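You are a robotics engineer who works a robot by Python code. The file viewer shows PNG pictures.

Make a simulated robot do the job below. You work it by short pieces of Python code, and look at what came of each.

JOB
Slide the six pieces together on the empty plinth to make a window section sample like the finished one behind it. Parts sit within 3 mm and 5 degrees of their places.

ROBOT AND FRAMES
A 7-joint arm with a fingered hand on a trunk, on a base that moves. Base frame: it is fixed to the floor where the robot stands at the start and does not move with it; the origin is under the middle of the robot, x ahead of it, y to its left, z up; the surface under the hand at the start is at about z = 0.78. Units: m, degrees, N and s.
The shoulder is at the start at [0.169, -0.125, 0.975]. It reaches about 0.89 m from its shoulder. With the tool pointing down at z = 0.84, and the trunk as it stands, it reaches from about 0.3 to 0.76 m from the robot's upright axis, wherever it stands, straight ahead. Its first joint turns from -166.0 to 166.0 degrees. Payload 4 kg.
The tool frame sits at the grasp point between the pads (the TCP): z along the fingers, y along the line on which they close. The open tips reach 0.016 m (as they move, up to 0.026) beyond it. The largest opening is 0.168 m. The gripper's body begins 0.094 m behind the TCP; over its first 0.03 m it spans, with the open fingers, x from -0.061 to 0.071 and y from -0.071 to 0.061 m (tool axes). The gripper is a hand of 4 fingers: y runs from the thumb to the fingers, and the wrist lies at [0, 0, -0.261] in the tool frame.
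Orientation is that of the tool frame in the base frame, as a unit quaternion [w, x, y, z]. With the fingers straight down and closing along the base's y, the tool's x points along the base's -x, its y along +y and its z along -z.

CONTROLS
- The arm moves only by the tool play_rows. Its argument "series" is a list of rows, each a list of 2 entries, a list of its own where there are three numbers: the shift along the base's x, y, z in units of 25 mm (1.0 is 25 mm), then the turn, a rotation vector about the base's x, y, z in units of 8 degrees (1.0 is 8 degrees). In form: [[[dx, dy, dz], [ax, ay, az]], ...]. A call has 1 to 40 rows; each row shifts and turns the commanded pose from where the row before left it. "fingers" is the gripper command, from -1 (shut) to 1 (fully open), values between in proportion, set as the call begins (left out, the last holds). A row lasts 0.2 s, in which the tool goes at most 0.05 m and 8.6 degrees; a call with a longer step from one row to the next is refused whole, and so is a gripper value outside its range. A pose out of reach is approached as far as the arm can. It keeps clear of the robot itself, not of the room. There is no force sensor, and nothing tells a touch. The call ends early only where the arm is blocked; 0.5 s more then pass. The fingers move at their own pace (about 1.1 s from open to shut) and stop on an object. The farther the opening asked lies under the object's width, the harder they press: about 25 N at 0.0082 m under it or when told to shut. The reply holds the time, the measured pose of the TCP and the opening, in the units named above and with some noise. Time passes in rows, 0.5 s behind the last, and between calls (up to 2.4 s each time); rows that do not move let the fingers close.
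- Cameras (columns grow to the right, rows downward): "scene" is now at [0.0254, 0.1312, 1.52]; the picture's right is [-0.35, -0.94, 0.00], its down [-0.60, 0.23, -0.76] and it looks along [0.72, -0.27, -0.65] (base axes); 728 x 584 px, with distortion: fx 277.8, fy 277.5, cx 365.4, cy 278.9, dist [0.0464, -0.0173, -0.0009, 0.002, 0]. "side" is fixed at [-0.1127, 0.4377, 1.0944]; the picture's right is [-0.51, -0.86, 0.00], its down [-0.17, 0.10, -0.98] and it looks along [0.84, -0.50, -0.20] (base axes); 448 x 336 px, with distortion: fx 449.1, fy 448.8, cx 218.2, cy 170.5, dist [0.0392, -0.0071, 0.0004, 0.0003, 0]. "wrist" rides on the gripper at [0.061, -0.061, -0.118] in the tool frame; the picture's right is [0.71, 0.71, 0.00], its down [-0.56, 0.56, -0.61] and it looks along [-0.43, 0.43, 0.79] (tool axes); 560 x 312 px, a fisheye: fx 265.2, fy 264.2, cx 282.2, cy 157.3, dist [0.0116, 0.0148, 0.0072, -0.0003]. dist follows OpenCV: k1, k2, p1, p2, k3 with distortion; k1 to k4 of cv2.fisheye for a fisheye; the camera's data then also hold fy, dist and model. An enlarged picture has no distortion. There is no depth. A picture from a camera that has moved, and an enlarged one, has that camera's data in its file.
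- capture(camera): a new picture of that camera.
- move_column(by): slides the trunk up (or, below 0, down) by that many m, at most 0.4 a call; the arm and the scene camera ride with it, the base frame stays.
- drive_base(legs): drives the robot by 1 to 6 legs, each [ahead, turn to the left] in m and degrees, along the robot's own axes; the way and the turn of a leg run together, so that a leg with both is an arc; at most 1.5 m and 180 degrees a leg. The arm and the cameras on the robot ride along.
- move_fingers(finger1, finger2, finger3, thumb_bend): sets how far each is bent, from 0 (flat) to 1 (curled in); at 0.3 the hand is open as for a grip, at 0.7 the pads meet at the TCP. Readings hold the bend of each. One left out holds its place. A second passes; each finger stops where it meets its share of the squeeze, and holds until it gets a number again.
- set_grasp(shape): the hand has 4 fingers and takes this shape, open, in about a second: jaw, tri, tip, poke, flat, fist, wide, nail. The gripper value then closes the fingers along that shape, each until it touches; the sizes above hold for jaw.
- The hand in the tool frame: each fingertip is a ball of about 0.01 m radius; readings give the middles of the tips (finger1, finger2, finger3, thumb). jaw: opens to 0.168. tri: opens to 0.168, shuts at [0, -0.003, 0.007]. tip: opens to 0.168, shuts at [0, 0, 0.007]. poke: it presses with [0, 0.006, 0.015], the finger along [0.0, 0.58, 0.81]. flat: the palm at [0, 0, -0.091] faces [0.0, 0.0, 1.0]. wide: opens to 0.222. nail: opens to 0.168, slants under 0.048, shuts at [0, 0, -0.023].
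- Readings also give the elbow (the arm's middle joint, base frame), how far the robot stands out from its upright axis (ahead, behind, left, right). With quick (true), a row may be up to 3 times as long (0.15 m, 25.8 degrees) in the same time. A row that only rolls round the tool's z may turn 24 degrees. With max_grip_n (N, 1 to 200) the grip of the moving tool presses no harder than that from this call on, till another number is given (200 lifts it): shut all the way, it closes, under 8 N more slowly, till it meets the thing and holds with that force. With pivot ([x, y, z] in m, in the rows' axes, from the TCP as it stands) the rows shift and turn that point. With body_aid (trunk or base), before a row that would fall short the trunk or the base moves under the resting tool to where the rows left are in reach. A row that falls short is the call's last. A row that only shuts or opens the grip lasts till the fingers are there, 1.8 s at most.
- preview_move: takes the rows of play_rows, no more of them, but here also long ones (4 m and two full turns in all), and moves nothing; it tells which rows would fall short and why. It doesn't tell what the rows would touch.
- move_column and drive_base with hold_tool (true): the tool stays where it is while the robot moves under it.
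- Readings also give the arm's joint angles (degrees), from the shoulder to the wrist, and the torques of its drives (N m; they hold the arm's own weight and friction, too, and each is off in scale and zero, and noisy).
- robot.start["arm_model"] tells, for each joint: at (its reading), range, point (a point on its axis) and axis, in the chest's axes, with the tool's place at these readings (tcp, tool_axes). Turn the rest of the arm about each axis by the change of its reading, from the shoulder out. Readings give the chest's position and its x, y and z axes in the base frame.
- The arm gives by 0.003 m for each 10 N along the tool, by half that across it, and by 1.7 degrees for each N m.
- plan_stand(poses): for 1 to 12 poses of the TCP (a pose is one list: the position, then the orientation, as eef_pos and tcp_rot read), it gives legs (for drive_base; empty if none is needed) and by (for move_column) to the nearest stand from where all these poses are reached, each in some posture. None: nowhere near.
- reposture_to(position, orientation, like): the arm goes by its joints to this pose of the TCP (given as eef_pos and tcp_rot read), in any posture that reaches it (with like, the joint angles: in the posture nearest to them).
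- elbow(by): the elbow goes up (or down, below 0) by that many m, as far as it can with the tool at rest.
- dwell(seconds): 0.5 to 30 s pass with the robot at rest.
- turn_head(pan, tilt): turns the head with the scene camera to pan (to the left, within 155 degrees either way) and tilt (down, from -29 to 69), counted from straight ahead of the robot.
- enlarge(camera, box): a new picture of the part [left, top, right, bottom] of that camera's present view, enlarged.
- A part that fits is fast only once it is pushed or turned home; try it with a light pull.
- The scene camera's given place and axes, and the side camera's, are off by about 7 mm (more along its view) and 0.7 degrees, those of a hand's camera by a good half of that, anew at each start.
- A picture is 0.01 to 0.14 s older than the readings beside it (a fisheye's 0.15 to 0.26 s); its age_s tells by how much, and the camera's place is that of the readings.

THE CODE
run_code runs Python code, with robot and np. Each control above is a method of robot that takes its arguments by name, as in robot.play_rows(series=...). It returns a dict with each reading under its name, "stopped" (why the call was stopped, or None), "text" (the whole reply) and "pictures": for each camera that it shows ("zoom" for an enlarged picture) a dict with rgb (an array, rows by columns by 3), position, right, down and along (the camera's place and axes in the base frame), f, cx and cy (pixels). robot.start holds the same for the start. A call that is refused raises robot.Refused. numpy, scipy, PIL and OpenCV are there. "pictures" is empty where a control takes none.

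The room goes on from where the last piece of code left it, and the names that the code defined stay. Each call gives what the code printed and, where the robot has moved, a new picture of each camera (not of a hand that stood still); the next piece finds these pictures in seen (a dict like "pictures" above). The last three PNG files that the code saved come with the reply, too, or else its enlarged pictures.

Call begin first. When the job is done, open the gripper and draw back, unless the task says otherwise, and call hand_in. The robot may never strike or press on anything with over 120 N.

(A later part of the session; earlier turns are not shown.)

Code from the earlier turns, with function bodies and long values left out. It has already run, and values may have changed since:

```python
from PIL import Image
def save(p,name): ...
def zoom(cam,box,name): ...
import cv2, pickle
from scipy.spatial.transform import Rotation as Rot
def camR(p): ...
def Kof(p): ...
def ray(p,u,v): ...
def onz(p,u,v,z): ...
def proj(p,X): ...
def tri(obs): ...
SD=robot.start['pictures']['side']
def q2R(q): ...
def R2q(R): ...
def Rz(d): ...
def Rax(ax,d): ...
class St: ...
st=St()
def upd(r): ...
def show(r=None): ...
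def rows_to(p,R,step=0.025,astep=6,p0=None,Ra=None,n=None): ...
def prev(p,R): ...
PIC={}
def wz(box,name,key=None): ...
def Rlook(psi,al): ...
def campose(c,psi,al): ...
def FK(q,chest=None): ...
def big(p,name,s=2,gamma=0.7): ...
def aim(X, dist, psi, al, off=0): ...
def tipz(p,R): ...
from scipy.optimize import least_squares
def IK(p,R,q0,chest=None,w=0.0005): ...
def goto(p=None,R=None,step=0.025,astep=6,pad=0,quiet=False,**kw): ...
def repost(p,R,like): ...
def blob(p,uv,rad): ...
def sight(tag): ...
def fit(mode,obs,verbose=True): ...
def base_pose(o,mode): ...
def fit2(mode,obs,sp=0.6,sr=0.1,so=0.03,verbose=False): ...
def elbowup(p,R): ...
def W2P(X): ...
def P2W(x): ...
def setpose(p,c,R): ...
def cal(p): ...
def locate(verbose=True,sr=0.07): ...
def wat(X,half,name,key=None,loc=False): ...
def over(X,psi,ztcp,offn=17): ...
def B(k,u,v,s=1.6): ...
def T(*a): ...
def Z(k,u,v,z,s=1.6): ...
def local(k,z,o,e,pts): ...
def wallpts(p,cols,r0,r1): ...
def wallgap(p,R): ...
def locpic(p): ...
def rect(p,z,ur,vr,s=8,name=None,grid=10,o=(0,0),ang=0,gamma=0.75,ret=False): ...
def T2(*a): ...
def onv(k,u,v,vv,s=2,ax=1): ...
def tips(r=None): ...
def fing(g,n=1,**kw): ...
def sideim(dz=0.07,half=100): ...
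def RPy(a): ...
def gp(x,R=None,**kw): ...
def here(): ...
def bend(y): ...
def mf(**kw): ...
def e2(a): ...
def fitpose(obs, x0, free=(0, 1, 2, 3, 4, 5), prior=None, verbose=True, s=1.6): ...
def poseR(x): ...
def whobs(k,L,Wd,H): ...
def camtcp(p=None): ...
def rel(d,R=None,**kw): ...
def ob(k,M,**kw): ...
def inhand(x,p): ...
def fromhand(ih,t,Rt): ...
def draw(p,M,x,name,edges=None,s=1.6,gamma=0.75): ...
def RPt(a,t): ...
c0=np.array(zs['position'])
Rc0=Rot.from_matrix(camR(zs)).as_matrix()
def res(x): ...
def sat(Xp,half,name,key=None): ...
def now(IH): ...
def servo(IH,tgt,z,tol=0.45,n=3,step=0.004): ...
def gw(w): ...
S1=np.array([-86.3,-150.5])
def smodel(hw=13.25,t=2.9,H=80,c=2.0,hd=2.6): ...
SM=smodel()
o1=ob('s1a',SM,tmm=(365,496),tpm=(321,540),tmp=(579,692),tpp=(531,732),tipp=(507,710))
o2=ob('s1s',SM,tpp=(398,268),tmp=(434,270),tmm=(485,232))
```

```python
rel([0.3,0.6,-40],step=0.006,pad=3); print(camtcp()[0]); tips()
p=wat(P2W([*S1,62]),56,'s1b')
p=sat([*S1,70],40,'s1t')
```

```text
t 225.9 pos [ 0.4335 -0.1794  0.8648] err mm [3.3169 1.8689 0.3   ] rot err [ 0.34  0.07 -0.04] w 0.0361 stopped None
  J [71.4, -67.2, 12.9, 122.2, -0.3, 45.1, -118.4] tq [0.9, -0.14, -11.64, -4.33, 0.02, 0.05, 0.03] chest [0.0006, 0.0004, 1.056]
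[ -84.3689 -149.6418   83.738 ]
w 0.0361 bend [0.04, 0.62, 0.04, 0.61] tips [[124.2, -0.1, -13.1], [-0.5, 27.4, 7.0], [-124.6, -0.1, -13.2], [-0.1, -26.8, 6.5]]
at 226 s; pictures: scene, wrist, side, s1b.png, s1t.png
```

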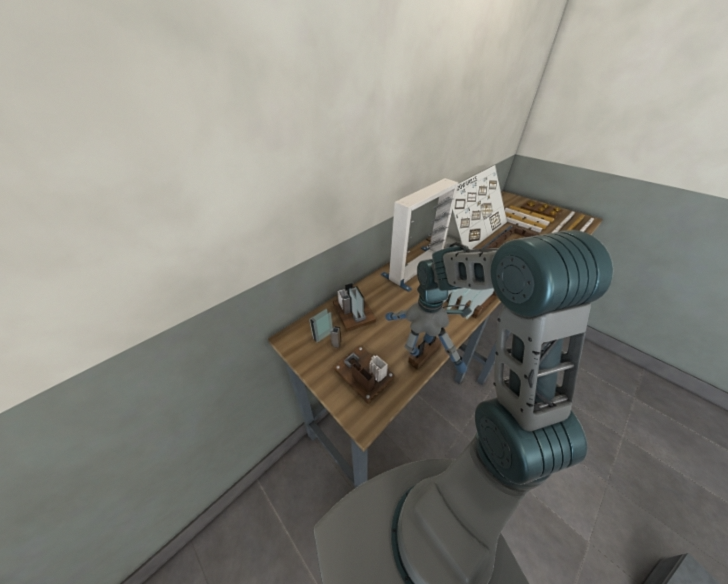

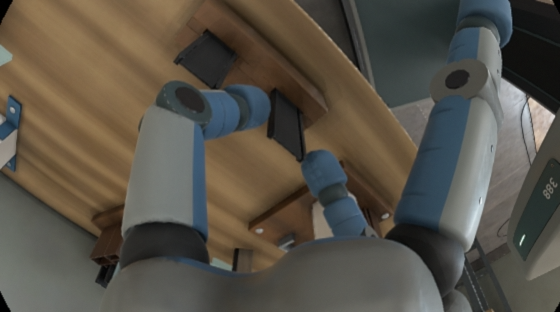

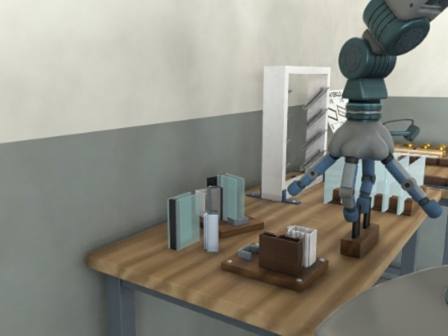

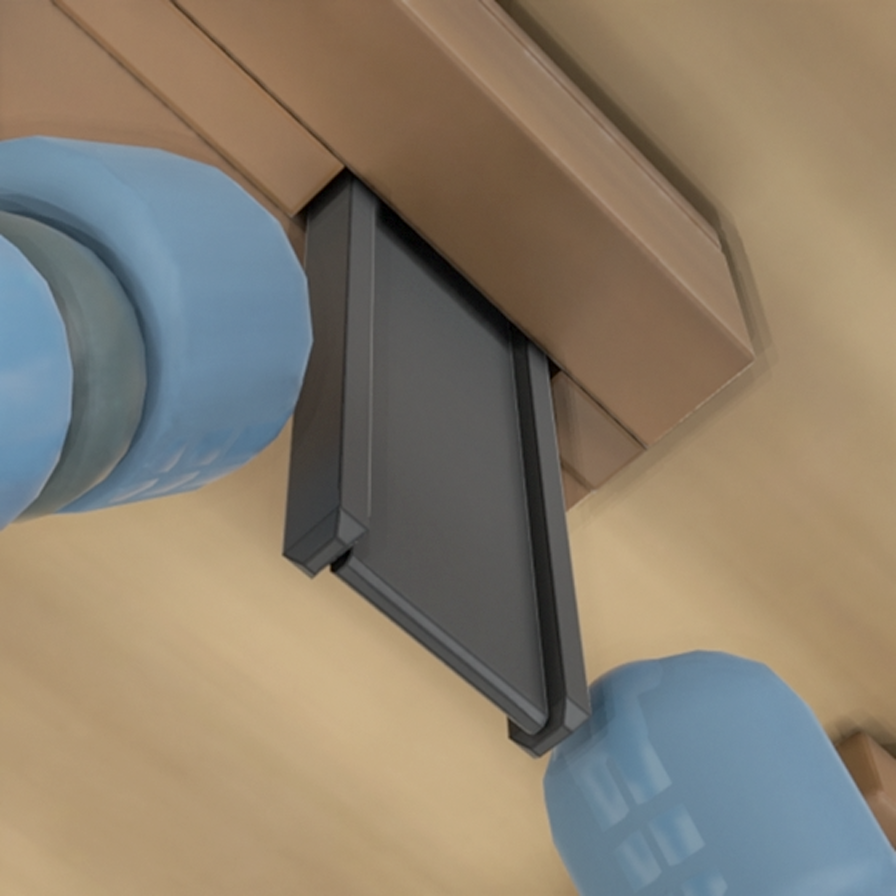

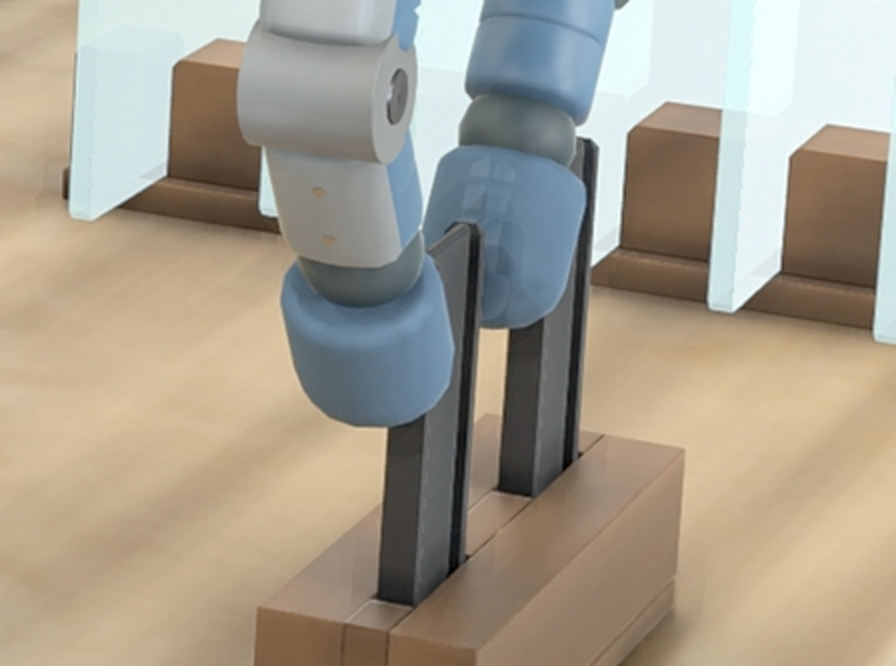

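```python
o1=ob('s1b',SM,tmm=(340,507),tpm=(283,554),timm=(368,531),tipm=(311,578),tmp=(591,716),tpp=(537,758),tipp=(508,738))
x=fitpose(o1,[*S1,5,0,0,0],free=(0,1,2,5)); t,Rt=camtcp(PIC['s1b']); print(t, inhand(x,PIC['s1b'])[0])
x5=fitpose(o1,[*S1,5,0,0,0],free=(0,1,5)); print(inhand(x5,PIC['s1b'])[0])
for k,uv in (('s1b',(754,356)),): print(T(('s1a',733,428),('s1b',754,356)))
# side view: strip fitted in the side camera with v and z from the wrist fit, tips drawn relative to it
xs=fitpose(ob('s1s',SM,tpp=(398,268),tmp=(434,270),tmm=(485,232)),x,free=(0,2))
sh=xs[:3]-x[:3]
p=PIC['s1t']; im=cv2.resize(p['rgb'],None,fx=2,fy=2,interpolation=cv2.INTER_CUBIC)
for tp in [(0,27.2,7),(0,-27,7),(0,33,-5),(0,-33,-5)]:
    X=P2W(t+sh+Rt@np.array(tp)); uv=proj(p,X)[0]*2+0.5; rr=p['f']*2*0.0115/((X-p['position'])@p['along'])
    cv2.circle(im,tuple(int(a) for a in uv.round()),int(rr),(255,0,0),1,cv2.LINE_AA); cv2.circle(im,tuple(int(a) for a in uv.round()),2,(255,0,0),1)
Image.fromarray(im).save('a.png')
```

```text
pose [ -85.02 -150.24    7.3     0.      0.      0.04] res [0.03 0.16 0.16 0.08 0.04 0.2  0.28]
[ -84.3689 -149.6418   83.738 ] [ 0.5462 -0.9981 76.4326]
pose [ -83.9  -149.06    5.      0.      0.      0.24] res [0.21 0.35 0.05 0.1  0.31 0.41 0.2 ]
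[-0.5763  0.1673 78.7393]
(array([ -96.16, -107.9 ,   -0.21]), array([0.09, 0.09]))
pose [ -84.7  -150.24    6.3     0.      0.      0.04] res [0.36 0.26 0.11]
at 226 s; pictures: a.png
```

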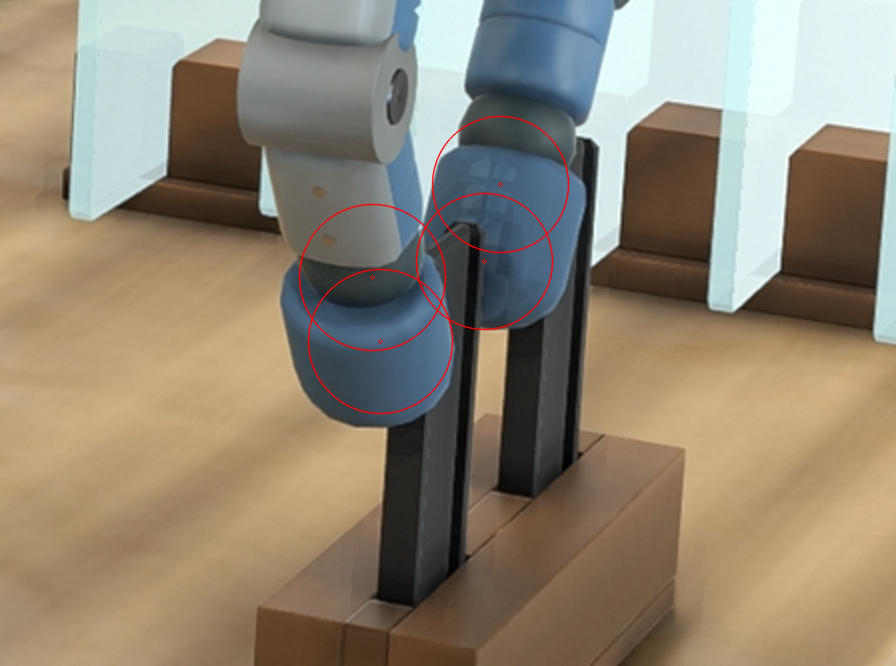

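```python
fing(gw(29),2); tips()
fing(gw(21.5),3); tips()
p=wat(P2W([*S1,62]),56,'s1c')
rel([0,0,10],step=0.003,pad=2); tips()
p=wat(P2W([*S1,72]),56,'s1d')
p=sat([*S1,70],40,'s1u')
```

```text
w 0.0318 bend [0.19, 0.66, 0.19, 0.63] tips [[107.0, -0.2, 0.2], [0.1, 19.8, 4.0], [-107.0, -0.2, 0.7], [0.0, -20.9, 4.9]]
w 0.0318 bend [0.26, 0.66, 0.27, 0.63] tips [[98.8, 0.3, 5.9], [-0.1, 18.7, 3.5], [-98.5, 0.4, 4.8], [0.2, -19.8, 4.6]]
t 229.4 pos [ 0.4325 -0.1804  0.873 ] err mm [ 2.3169  0.8689 -1.5   ] rot err [ 0.34  0.07 -0.04] w 0.0318 stopped None
  J [71.3, -67.1, 11.6, 121.7, -0.4, 46.8, -118.5] tq [0.56, 0.03, -10.88, -4.66, -0.02, 0.02, 0.03] chest [0.0006, 0.0004, 1.056]
w 0.0318 bend [0.26, 0.66, 0.27, 0.63] tips [[98.8, 0.3, 5.9], [-0.1, 18.7, 3.5], [-98.5, 0.4, 4.8], [0.2, -19.8, 4.6]]
at 229 s; pictures: scene, wrist, side, s1c.png, s1d.png, s1u.png
```

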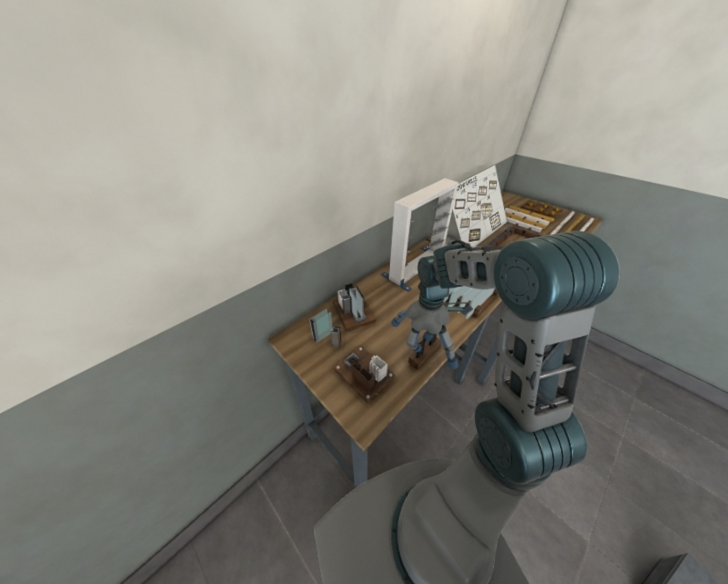

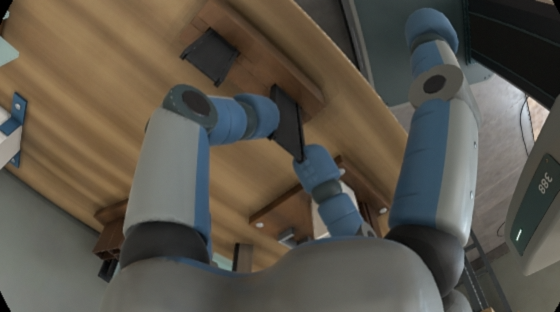

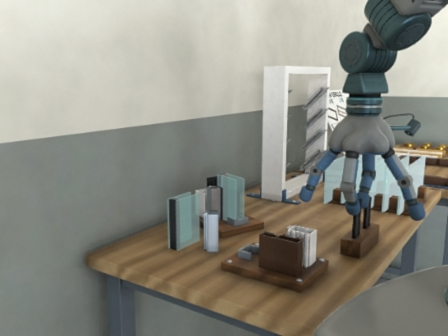

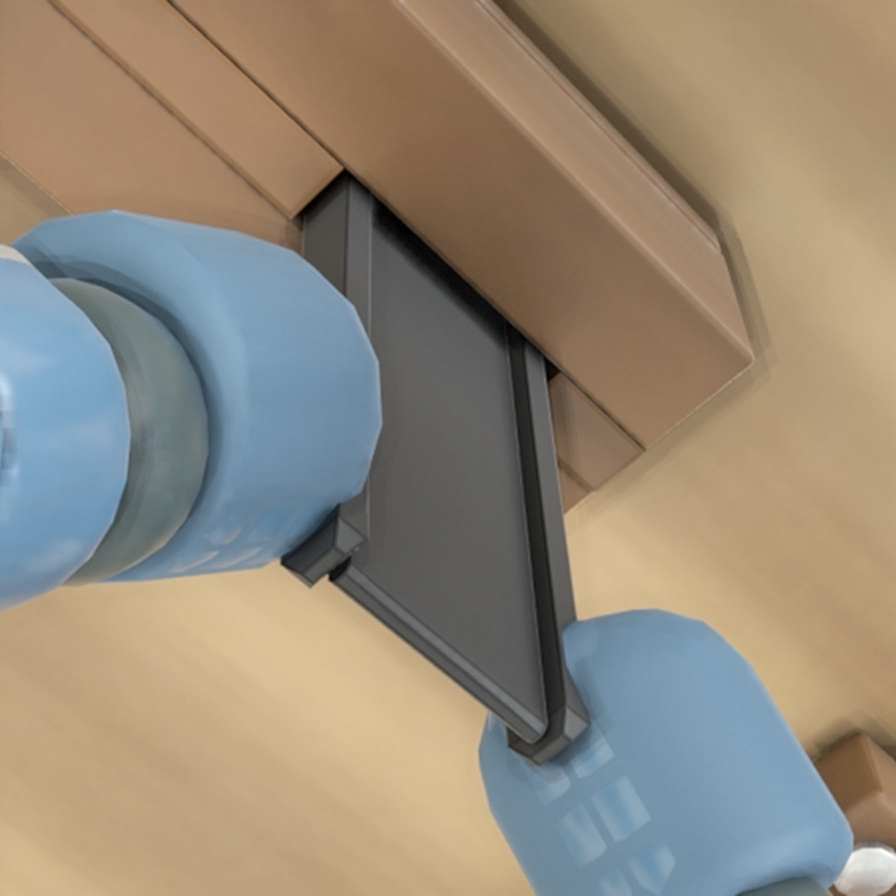

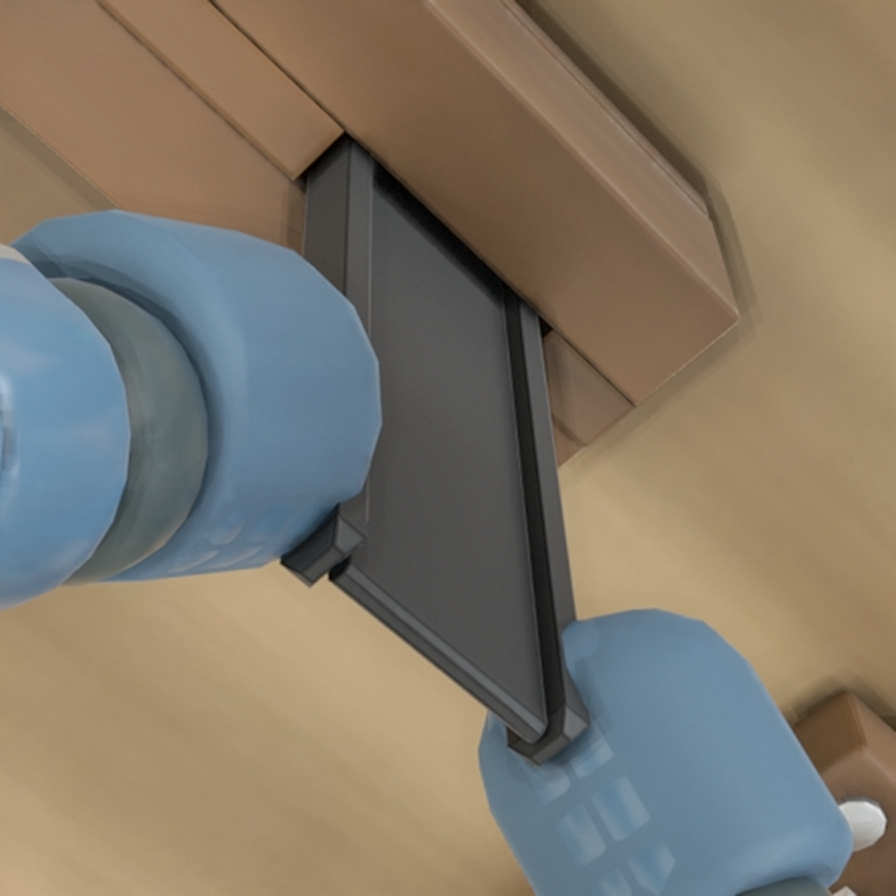

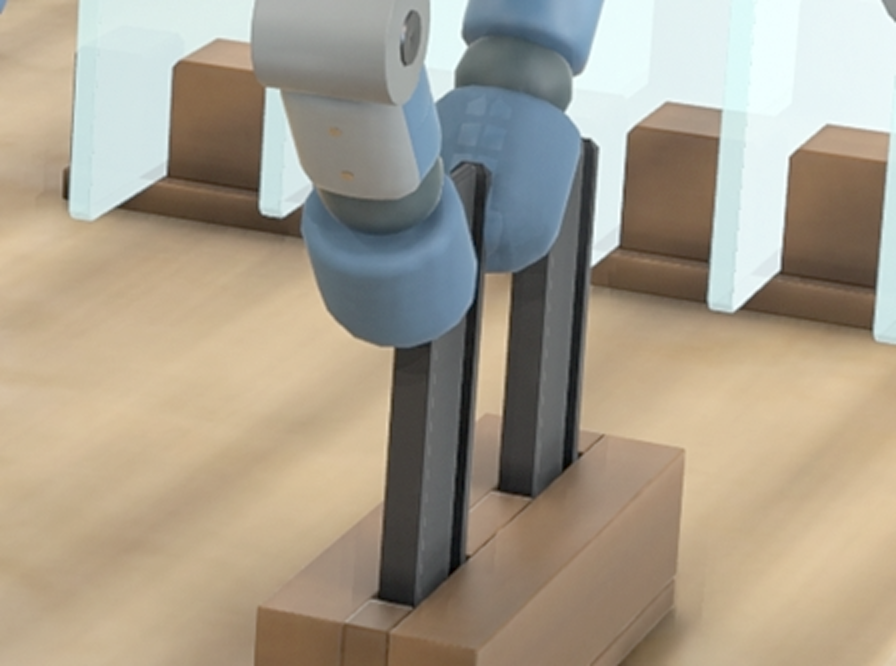

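```python
rel([0,0,25],step=0.005,quiet=True); rel([0,0,60],step=0.015,quiet=True)
T1=np.array([-22.95,3.08]); T2_=np.array([-46.85,3.08])
gp([T1[0]-3,T1[1]-1,178],step=0.02,quiet=True)
rel([0,0,-20],step=0.008,pad=3); tips(); locate()
p=wat(P2W([*T1,112]),66,'s1e',loc=True)
p=sat([*T1,108],50,'s1v')
```

```text
t 235.7 pos [ 0.4257 -0.0143  0.9362] err mm [ 3.0359  2.2427 -1.3   ] rot err [0.11 0.02 0.07] w 0.0313 stopped None
  J [53.1, -76.9, -1.6, 123.3, -0.3, 58.3, -90.5] tq [0.77, -0.05, -8.67, -4.99, 0.02, 0.03, 0.03] chest [0.0006, 0.0005, 1.056]
w 0.0313 bend [0.27, 0.66, 0.27, 0.63] tips [[97.0, 0.9, 4.7], [-0.1, 18.7, 3.5], [-97.8, 0.0, 5.1], [-0.1, -21.2, 3.3]]
n 1 tcpP [-22.89   3.01 157.12] true-cmd [ 1.56 -0.32 -0.38] rot [ 0.22 -0.01  0.  ] corr [ 0.11 -0.52 -0.22 -0.06 -0.01  0.  ] res 0.1
at 236 s; pictures: scene, wrist, side, s1e.png, s1v.png
```

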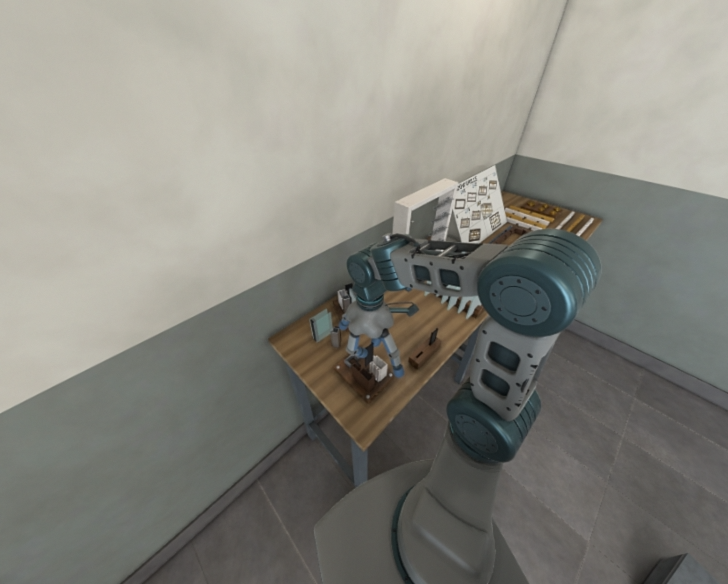

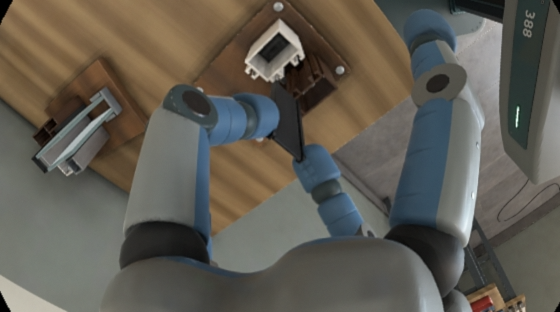

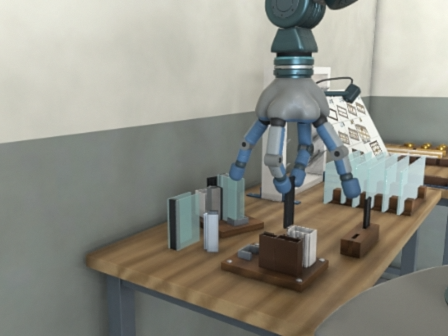

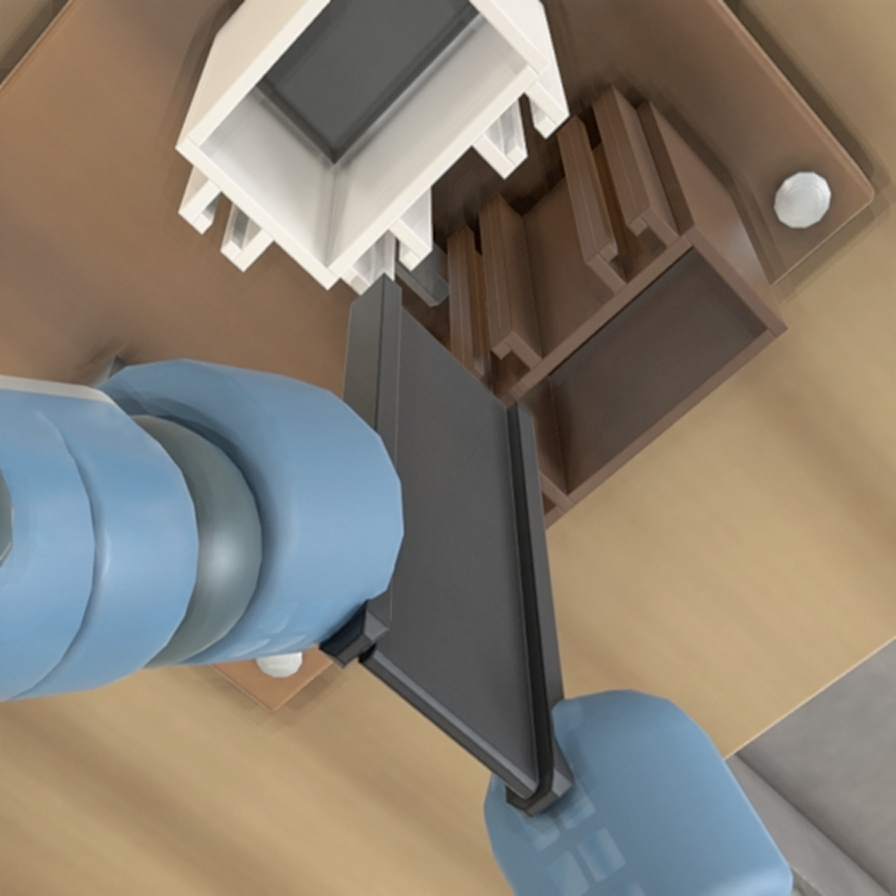

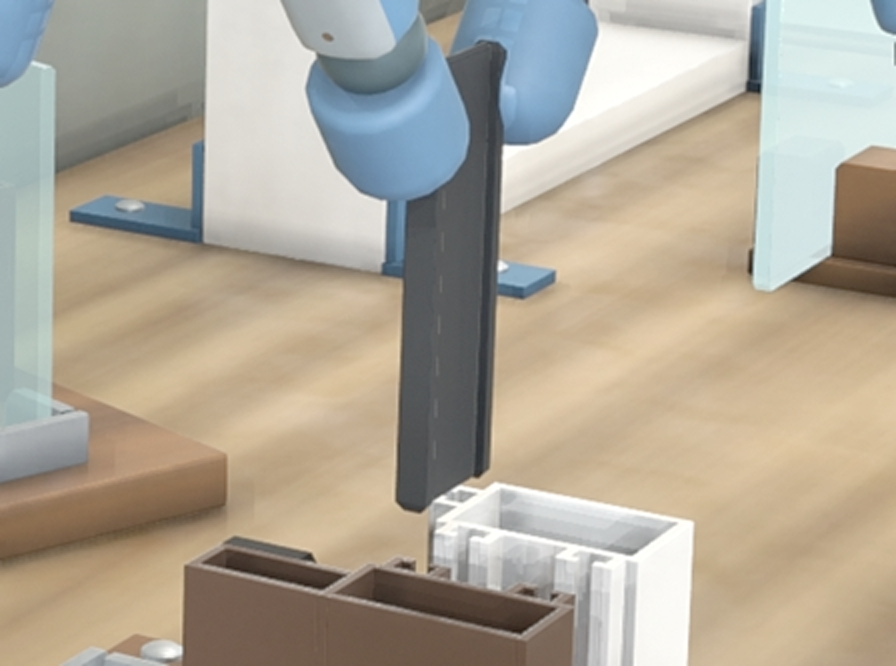

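```python
REF=dict(wB=T(('as0',239,589),('as1',682,426),('wh13',207,614)),wC=T(('as0',546,589),('as1',359,426),('wh13',495,346)),wD=T(('as0',546,757),('as1',359,210),('wh13',677,527)),wA=T(('as0',263,758),('as1',709,209),('wh13',388,770)),
 bA=T(('as0',188,212),('as1',641,746)),bB=T(('as0',770,215),('as1',165,744)),bC=T(('as0',213,383),('as1',655,623)))
for k,v in REF.items(): print(k,v)
REF={k:v[0] for k,v in REF.items()}
# side camera: screws and top corners
sobs=[('sd0',107,305,(62.5,46,13.3)),('sd0',312,179,(62.5,-46,13.3)),('sd0',798,294,(-62.5,-46,13.3)),('sd0',625,445,(-62.5,46,13.3)),
 ('sb7',579,622,(-62.5,46,13.3)),('sb7',783,442,(-62.5,-46,13.3)),('sb7',570,295,REF['bA']),('sb7',229,219,REF['bB']),('sb7',739,176,REF['wA']),('sb7',541,137,REF['wD']),('sb7',683,212,REF['wB']),
 ('s1v',694,521,REF['wA']),('s1v',498,482,REF['wD']),('s1v',185,564,REF['bB']),('s1v',527,640,REF['bA'])]
PIC['sd0']['s']=2
def res(x):
    out=[]
    for k,u,v,X in sobs:
        p=setpose(PIC[k],c0+x[:3]/1000,Rot.from_rotvec(np.radians(x[3:])).as_matrix()@Rc0); out+=list((proj(p,P2W(X))[0]*2+0.5-[u,v])/1.0)
    return np.r_[out,x[:3]/7,x[3:]/0.7]
s=least_squares(res,np.zeros(6)); print(s.x,s.fun.round(1))
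SIDE=(c0+s.x[:3]/1000,Rot.from_rotvec(np.radians(s.x[3:])).as_matrix()@Rc0); SDc=setpose(SD,*SIDE)
for k in ['s1v','sb7']: PIC[k]=setpose(PIC[k],*SIDE)
for n,uv in dict(wC=(328,290),wD=(176,147),bA=(787,327)).items(): print(n,(proj(PIC['s1e'],P2W(REF[n]))[0]+0.5)*1.6-0.5,uv)
p=wat(P2W([*T1,76]),32,'s1f',loc=True); big(p,'s1f',1.6,0.55)
p=sat([*T1,74],22,'s1w')
```

```text
wB (array([-54.89, -10.62,  67.01]), array([0.09, 0.07, 0.14]))
wC (array([-14.84, -10.58,  67.42]), array([0.35, 0.14, 0.22]))
wD (array([-14.82, -36.56,  67.25]), array([0.07, 0.03, 0.09]))
wA (array([-54.83, -36.75,  67.12]), array([0.01, 0.05, 0.05]))
bA (array([-54.84,  36.65,  67.07]), array([0., 0.]))
bB (array([11.93, 36.3 , 67.42]), array([0.07, 0.07]))
bC (array([-54.6 ,  16.9 ,  67.32]), array([0., 0.]))
[ 4.1684 -3.2735  0.2702  0.289   0.117  -0.0864] [-0.2  0.1  0.4  0.6  1.2 -0.1  0.7 -0.3 -0.1 -1.8  1.7 -0.7  1.1  0.6  0.1 -1.4  0.  -0.2 -0.8 -0.7 -0.3  4.8  0.1  0.1 -2.5 -0.5 -0.3 -1.2 -0.7
  0.7  0.6 -0.5  0.   0.4  0.2 -0.1]
wC [327.2622 290.9816] (328, 290)
wD [175.9102 148.6107] (176, 147)
bA [787.7756 327.3843] (787, 327)
at 236 s; pictures: s1f.png, s1w.png
```

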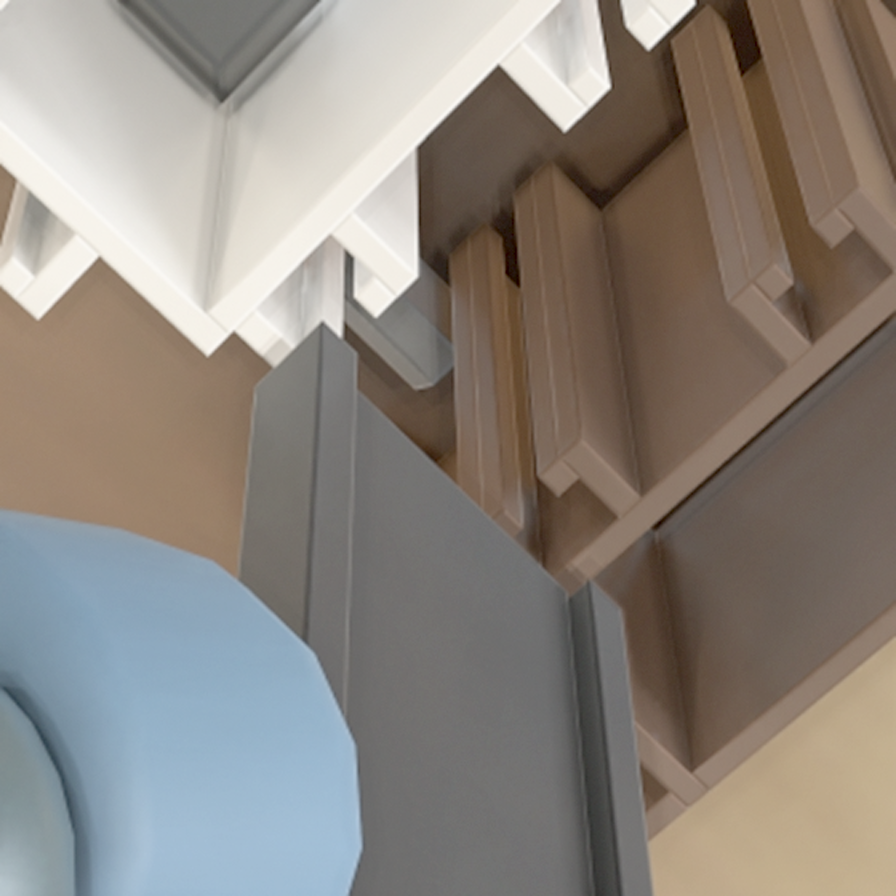

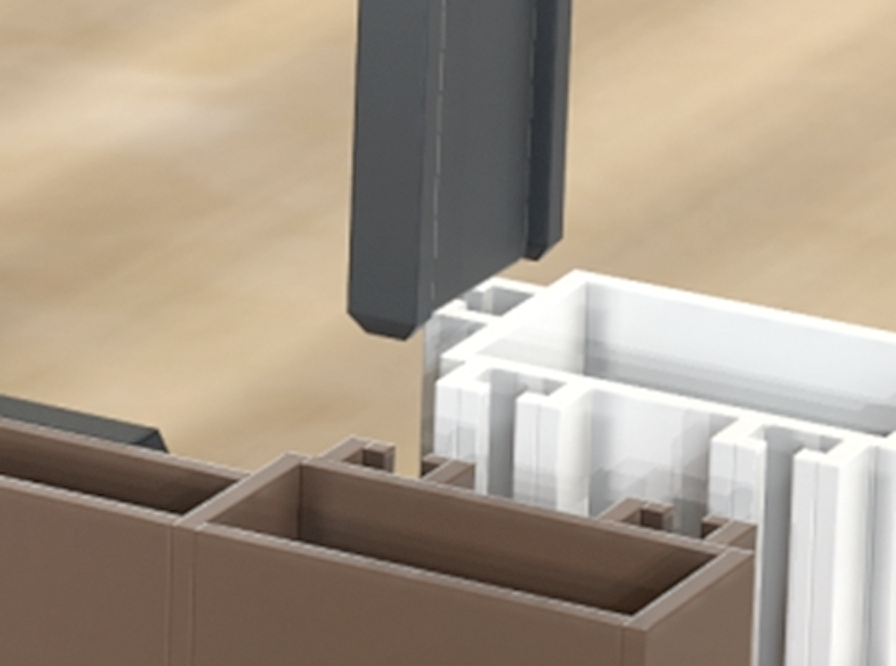

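```python
def sobs1(M): return ob('s1f',M,bmm=(322,321),bpm=(256,386),bimm=(356,355),bimp=(590,581),bmp=(622,610))+ob('s1e',M,tmp=(572,784),tpp=(533,818),tipp=(506,801),tipm=(343,668),timm=(388,629))+ob('s1w',M,bpp=(347,313),bmp=(417,324),bmm=(562,238))+ob('s1v',M,tmm=(503,52))
def resid(obs,x):
    R=poseR(x); out=[]
    for k,u,v,m in obs:
        p,uu,vv=B(k,u,v,PIC[k].get('s',1.6)); X=P2W(x[:3]+R@np.array(m,float)); dep=(X-p['position'])@p['along']; out+=list((proj(p,X)[0]-[uu,vv])/p['f']*dep*1000)
    return np.array(out)
s=least_squares(lambda y: resid(sobs1(smodel(y[6],y[7],y[8],2.0,y[9])),y[:6]),[*T1,79,0,0,0,13.3,2.9,80,2.7]); print(s.x.round(2),np.linalg.norm(s.fun.reshape(-1,2),axis=1).round(2))
SM=smodel(s.x[6],s.x[7],s.x[8],2.0,s.x[9]); x=s.x[:6]; IH=inhand(x,PIC['s1e']); print(IH[0])
# slots seen in this same picture
print([Z('s1f',*q,67.25).round(2) for q in [(417,276),(375,317),(333,234),(234,330),(580,439),(537,476),(640,497),(611,87),(564,132)]])
```

```text
[-22.67   3.4   77.54   0.35   0.18   0.39  13.58   2.88  82.08   2.97] [0.04 0.13 0.1  0.2  0.13 0.2  0.39 0.18 0.02 0.04 0.09 0.36 0.31 0.18]
[-0.2062  0.0878 79.584 ]
[array([-28.4 ,  -4.78,  67.25]), array([-24.55,  -4.78,  67.25]), array([-26.51, -10.52,  67.25]), array([-17.43, -10.66,  67.25]), array([-28.32,  10.74,  67.25]), array([-24.5 ,  10.61,  67.25]), array([-28.39,  16.6 ,  67.25]), array([-45.39,  -4.76,  67.25]), array([-41.41,  -4.8 ,  67.25])]
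at 236 s; pictures: none, as the robot has not moved
```

```python
T1=np.array([-22.95,3.0]); T2_=np.array([-46.85,3.0])
x=servo(IH,T1,69.5,tol=0.35,n=4)
p=wat(P2W([*T1,70]),32,'s1g',loc=True); draw(p,SM,x,'s1g',gamma=0.55)
p=sat([*T1,70],22,'s1x'); draw(p,SM,x,'s1x',s=2,gamma=0.6)
```

```text
at [-22.67   3.4   77.54   0.35   0.18   0.39]
  at [-22.7    3.01  69.38   0.34   0.21   0.43]
at 237 s; pictures: scene, wrist, side, s1g.png, s1x.png
```

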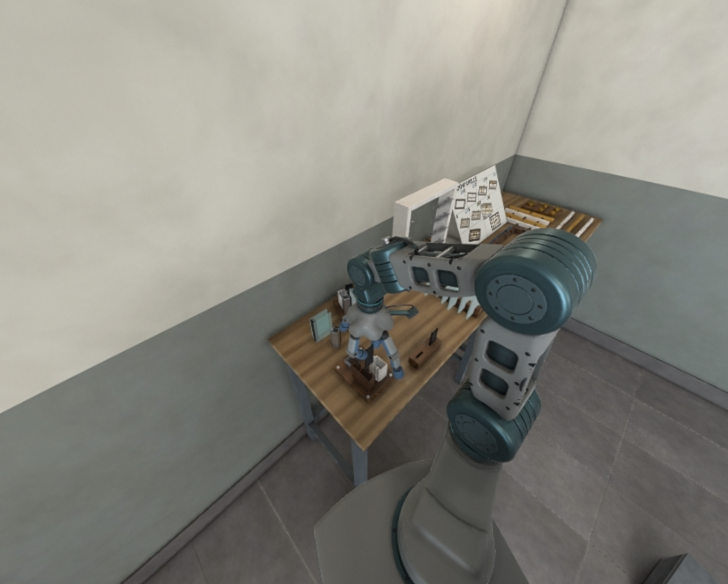

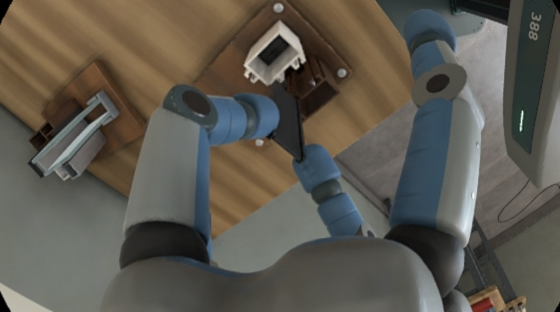

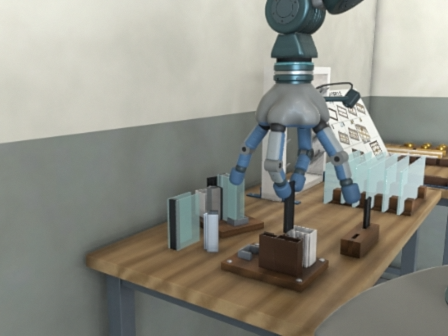

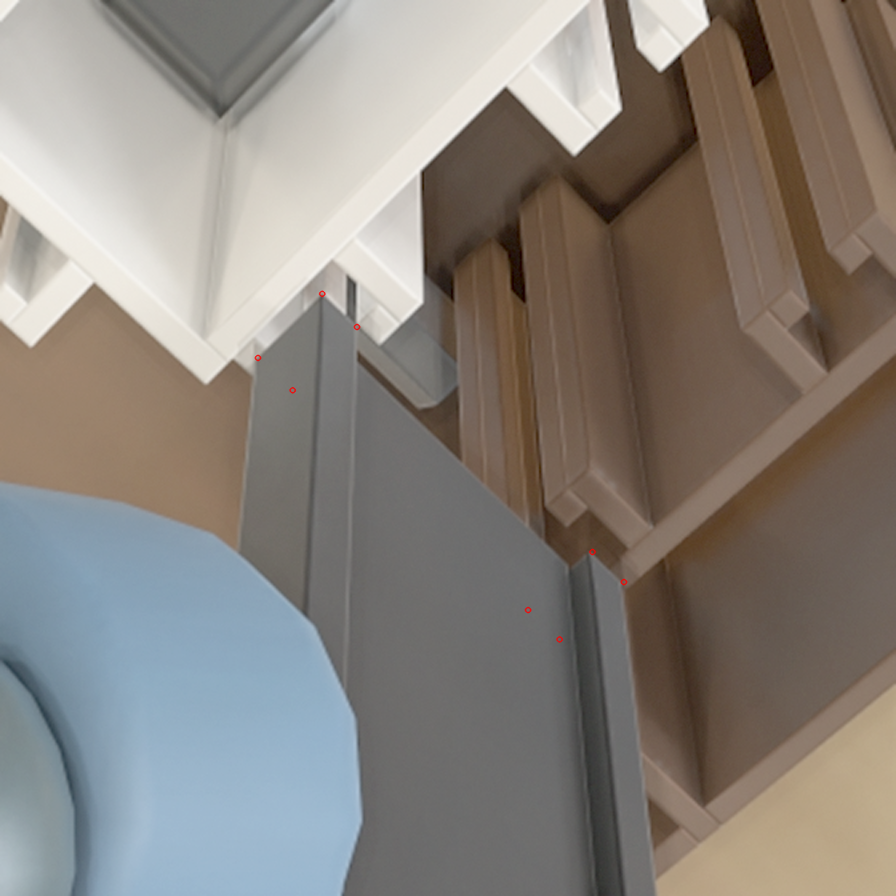

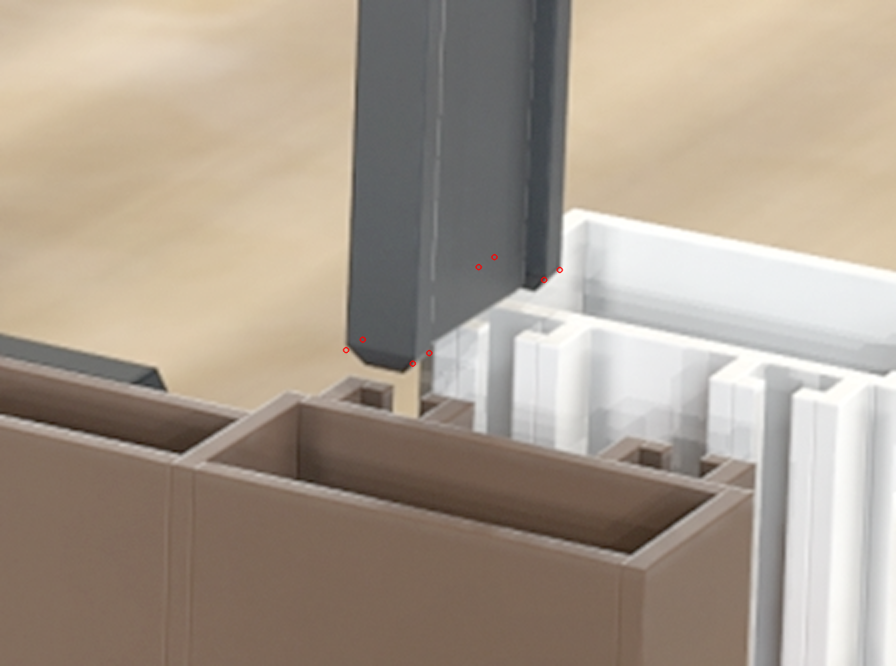

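```python
rel([-0.2,0,-3.5],step=0.001,pad=1,quiet=True); print(now(IH).round(2),st.r['joint torques'])
rel([0,0,-3.5],step=0.001,pad=2,quiet=True); x=now(IH); print(x.round(2),st.r['joint torques']); tips()
p=wat(P2W([*T1,70]),32,'s1h',loc=True); draw(p,SM,x,'s1h',gamma=0.55)
p=sat([*T1,70],22,'s1y'); draw(p,SM,x,'s1y',s=2,gamma=0.6)
```

```text
[-22.44   3.24  66.95   0.21   0.15   0.44] [0.6, 0.08, -8.77, -4.81, 0.01, 0.01, 0.02]
[-22.49   3.11  61.76   0.39   0.11   0.41] [0.72, 0.02, -8.96, -4.89, 0.01, 0.04, 0.02]
w 0.0313 bend [0.27, 0.66, 0.27, 0.63] tips [[97.0, 0.9, 4.7], [-0.1, 18.7, 3.5], [-97.8, 0.0, 5.1], [-0.1, -21.2, 3.3]]
at 239 s; pictures: scene, wrist, side, s1h.png, s1y.png
```

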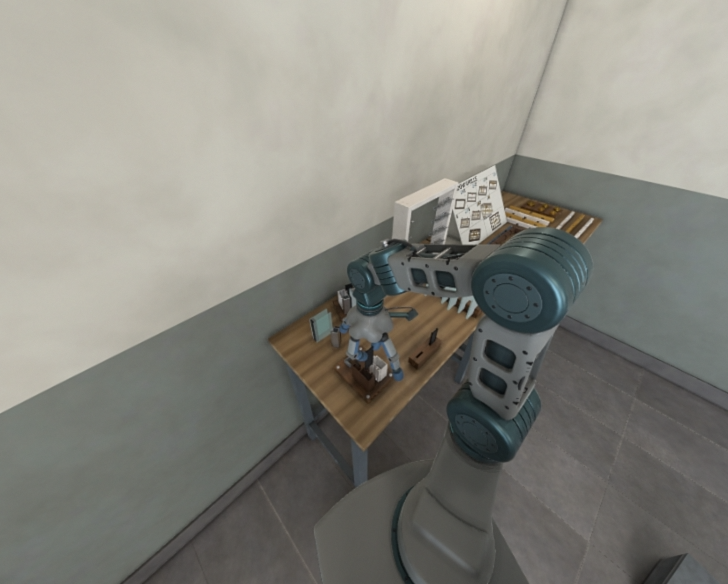

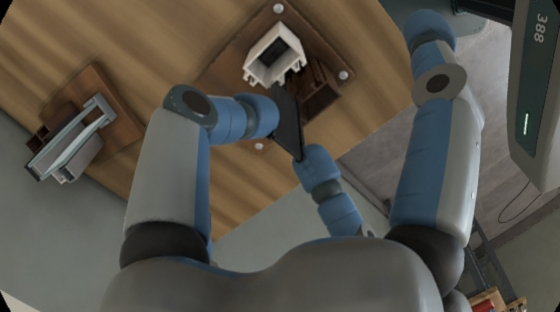

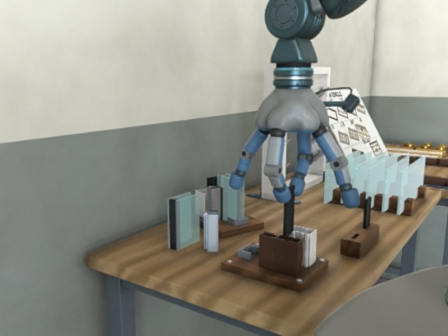

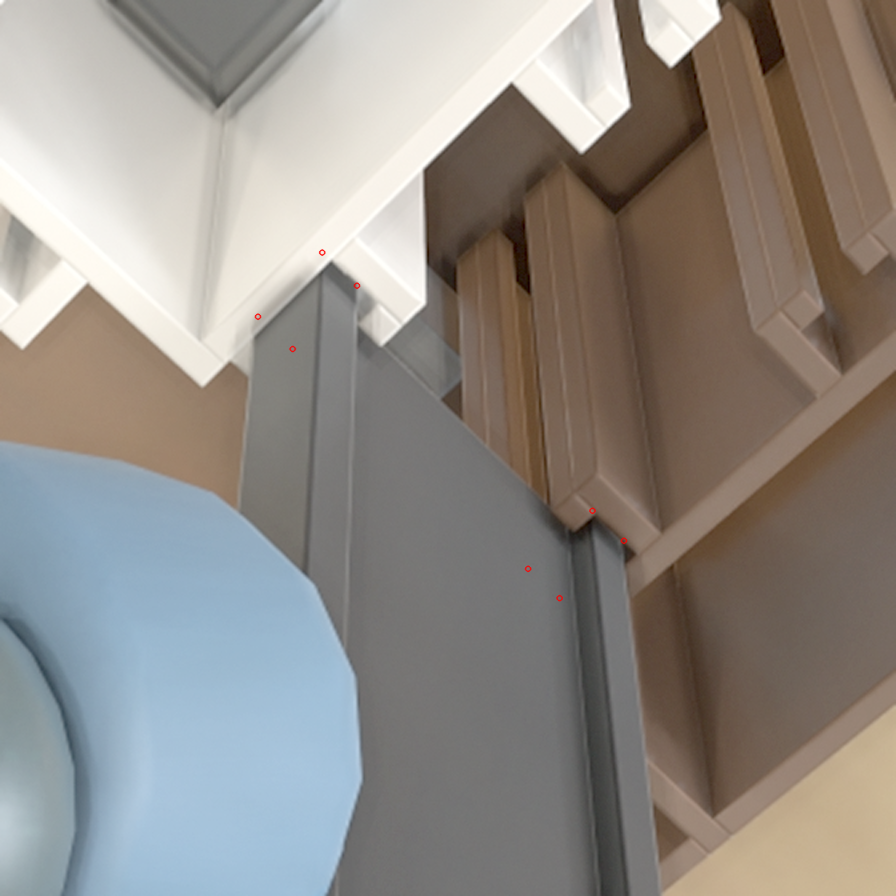

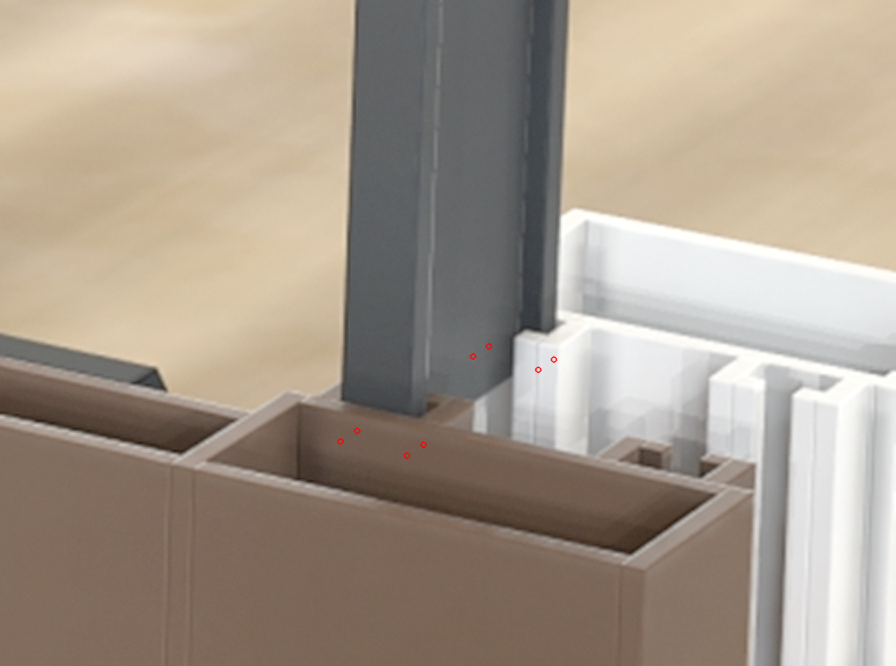

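```python
def slide(IH,tgt,zs,step=0.002,gain=0.7):
    for z in zs:
        x=now(IH); d=np.r_[np.clip((np.array(tgt)-x[:2])*gain,-0.6,0.6),z-x[2]]
        rel(d,step=step,pad=2,quiet=True); x=now(IH); print(z,x.round(2),st.r['joint torques'][2:4],(np.array(st.r['fingertips'])[[1,3],1:]*1000).round(1).tolist())
        if x[2]-z>2.0: print('LAG'); break
    return x
x=slide(IH,T1+[0,0.1],[52,40,28,18,13.2])
p=wat(P2W([*T1,80]),66,'s1i',loc=True); draw(p,SM,x,'s1i',gamma=0.6)
p=sat([*T1,60],55,'s1z'); draw(p,SM,x,'s1z',s=2,gamma=0.6)
```

```text
52 [-22.86   2.65  52.88   0.36   0.17   0.42] [-9.33, -4.84] [[18.7, 3.5], [-21.2, 3.3]]
40 [-22.56   3.01  39.57   0.31   0.08   0.39] [-9.01, -4.43] [[18.7, 3.5], [-21.2, 3.3]]
28 [-22.24   3.12  28.39   0.29   0.06   0.39] [-9.62, -4.48] [[18.7, 3.5], [-21.2, 3.3]]
18 [-23.46   3.33  18.08   0.33   0.16   0.41] [-9.86, -4.32] [[18.7, 3.5], [-21.2, 3.3]]
13.2 [-23.04   3.32  12.94   0.22   0.09   0.39] [-9.89, -4.26] [[18.7, 3.5], [-21.2, 3.3]]
at 247 s; pictures: scene, wrist, side, s1i.png, s1z.png
```

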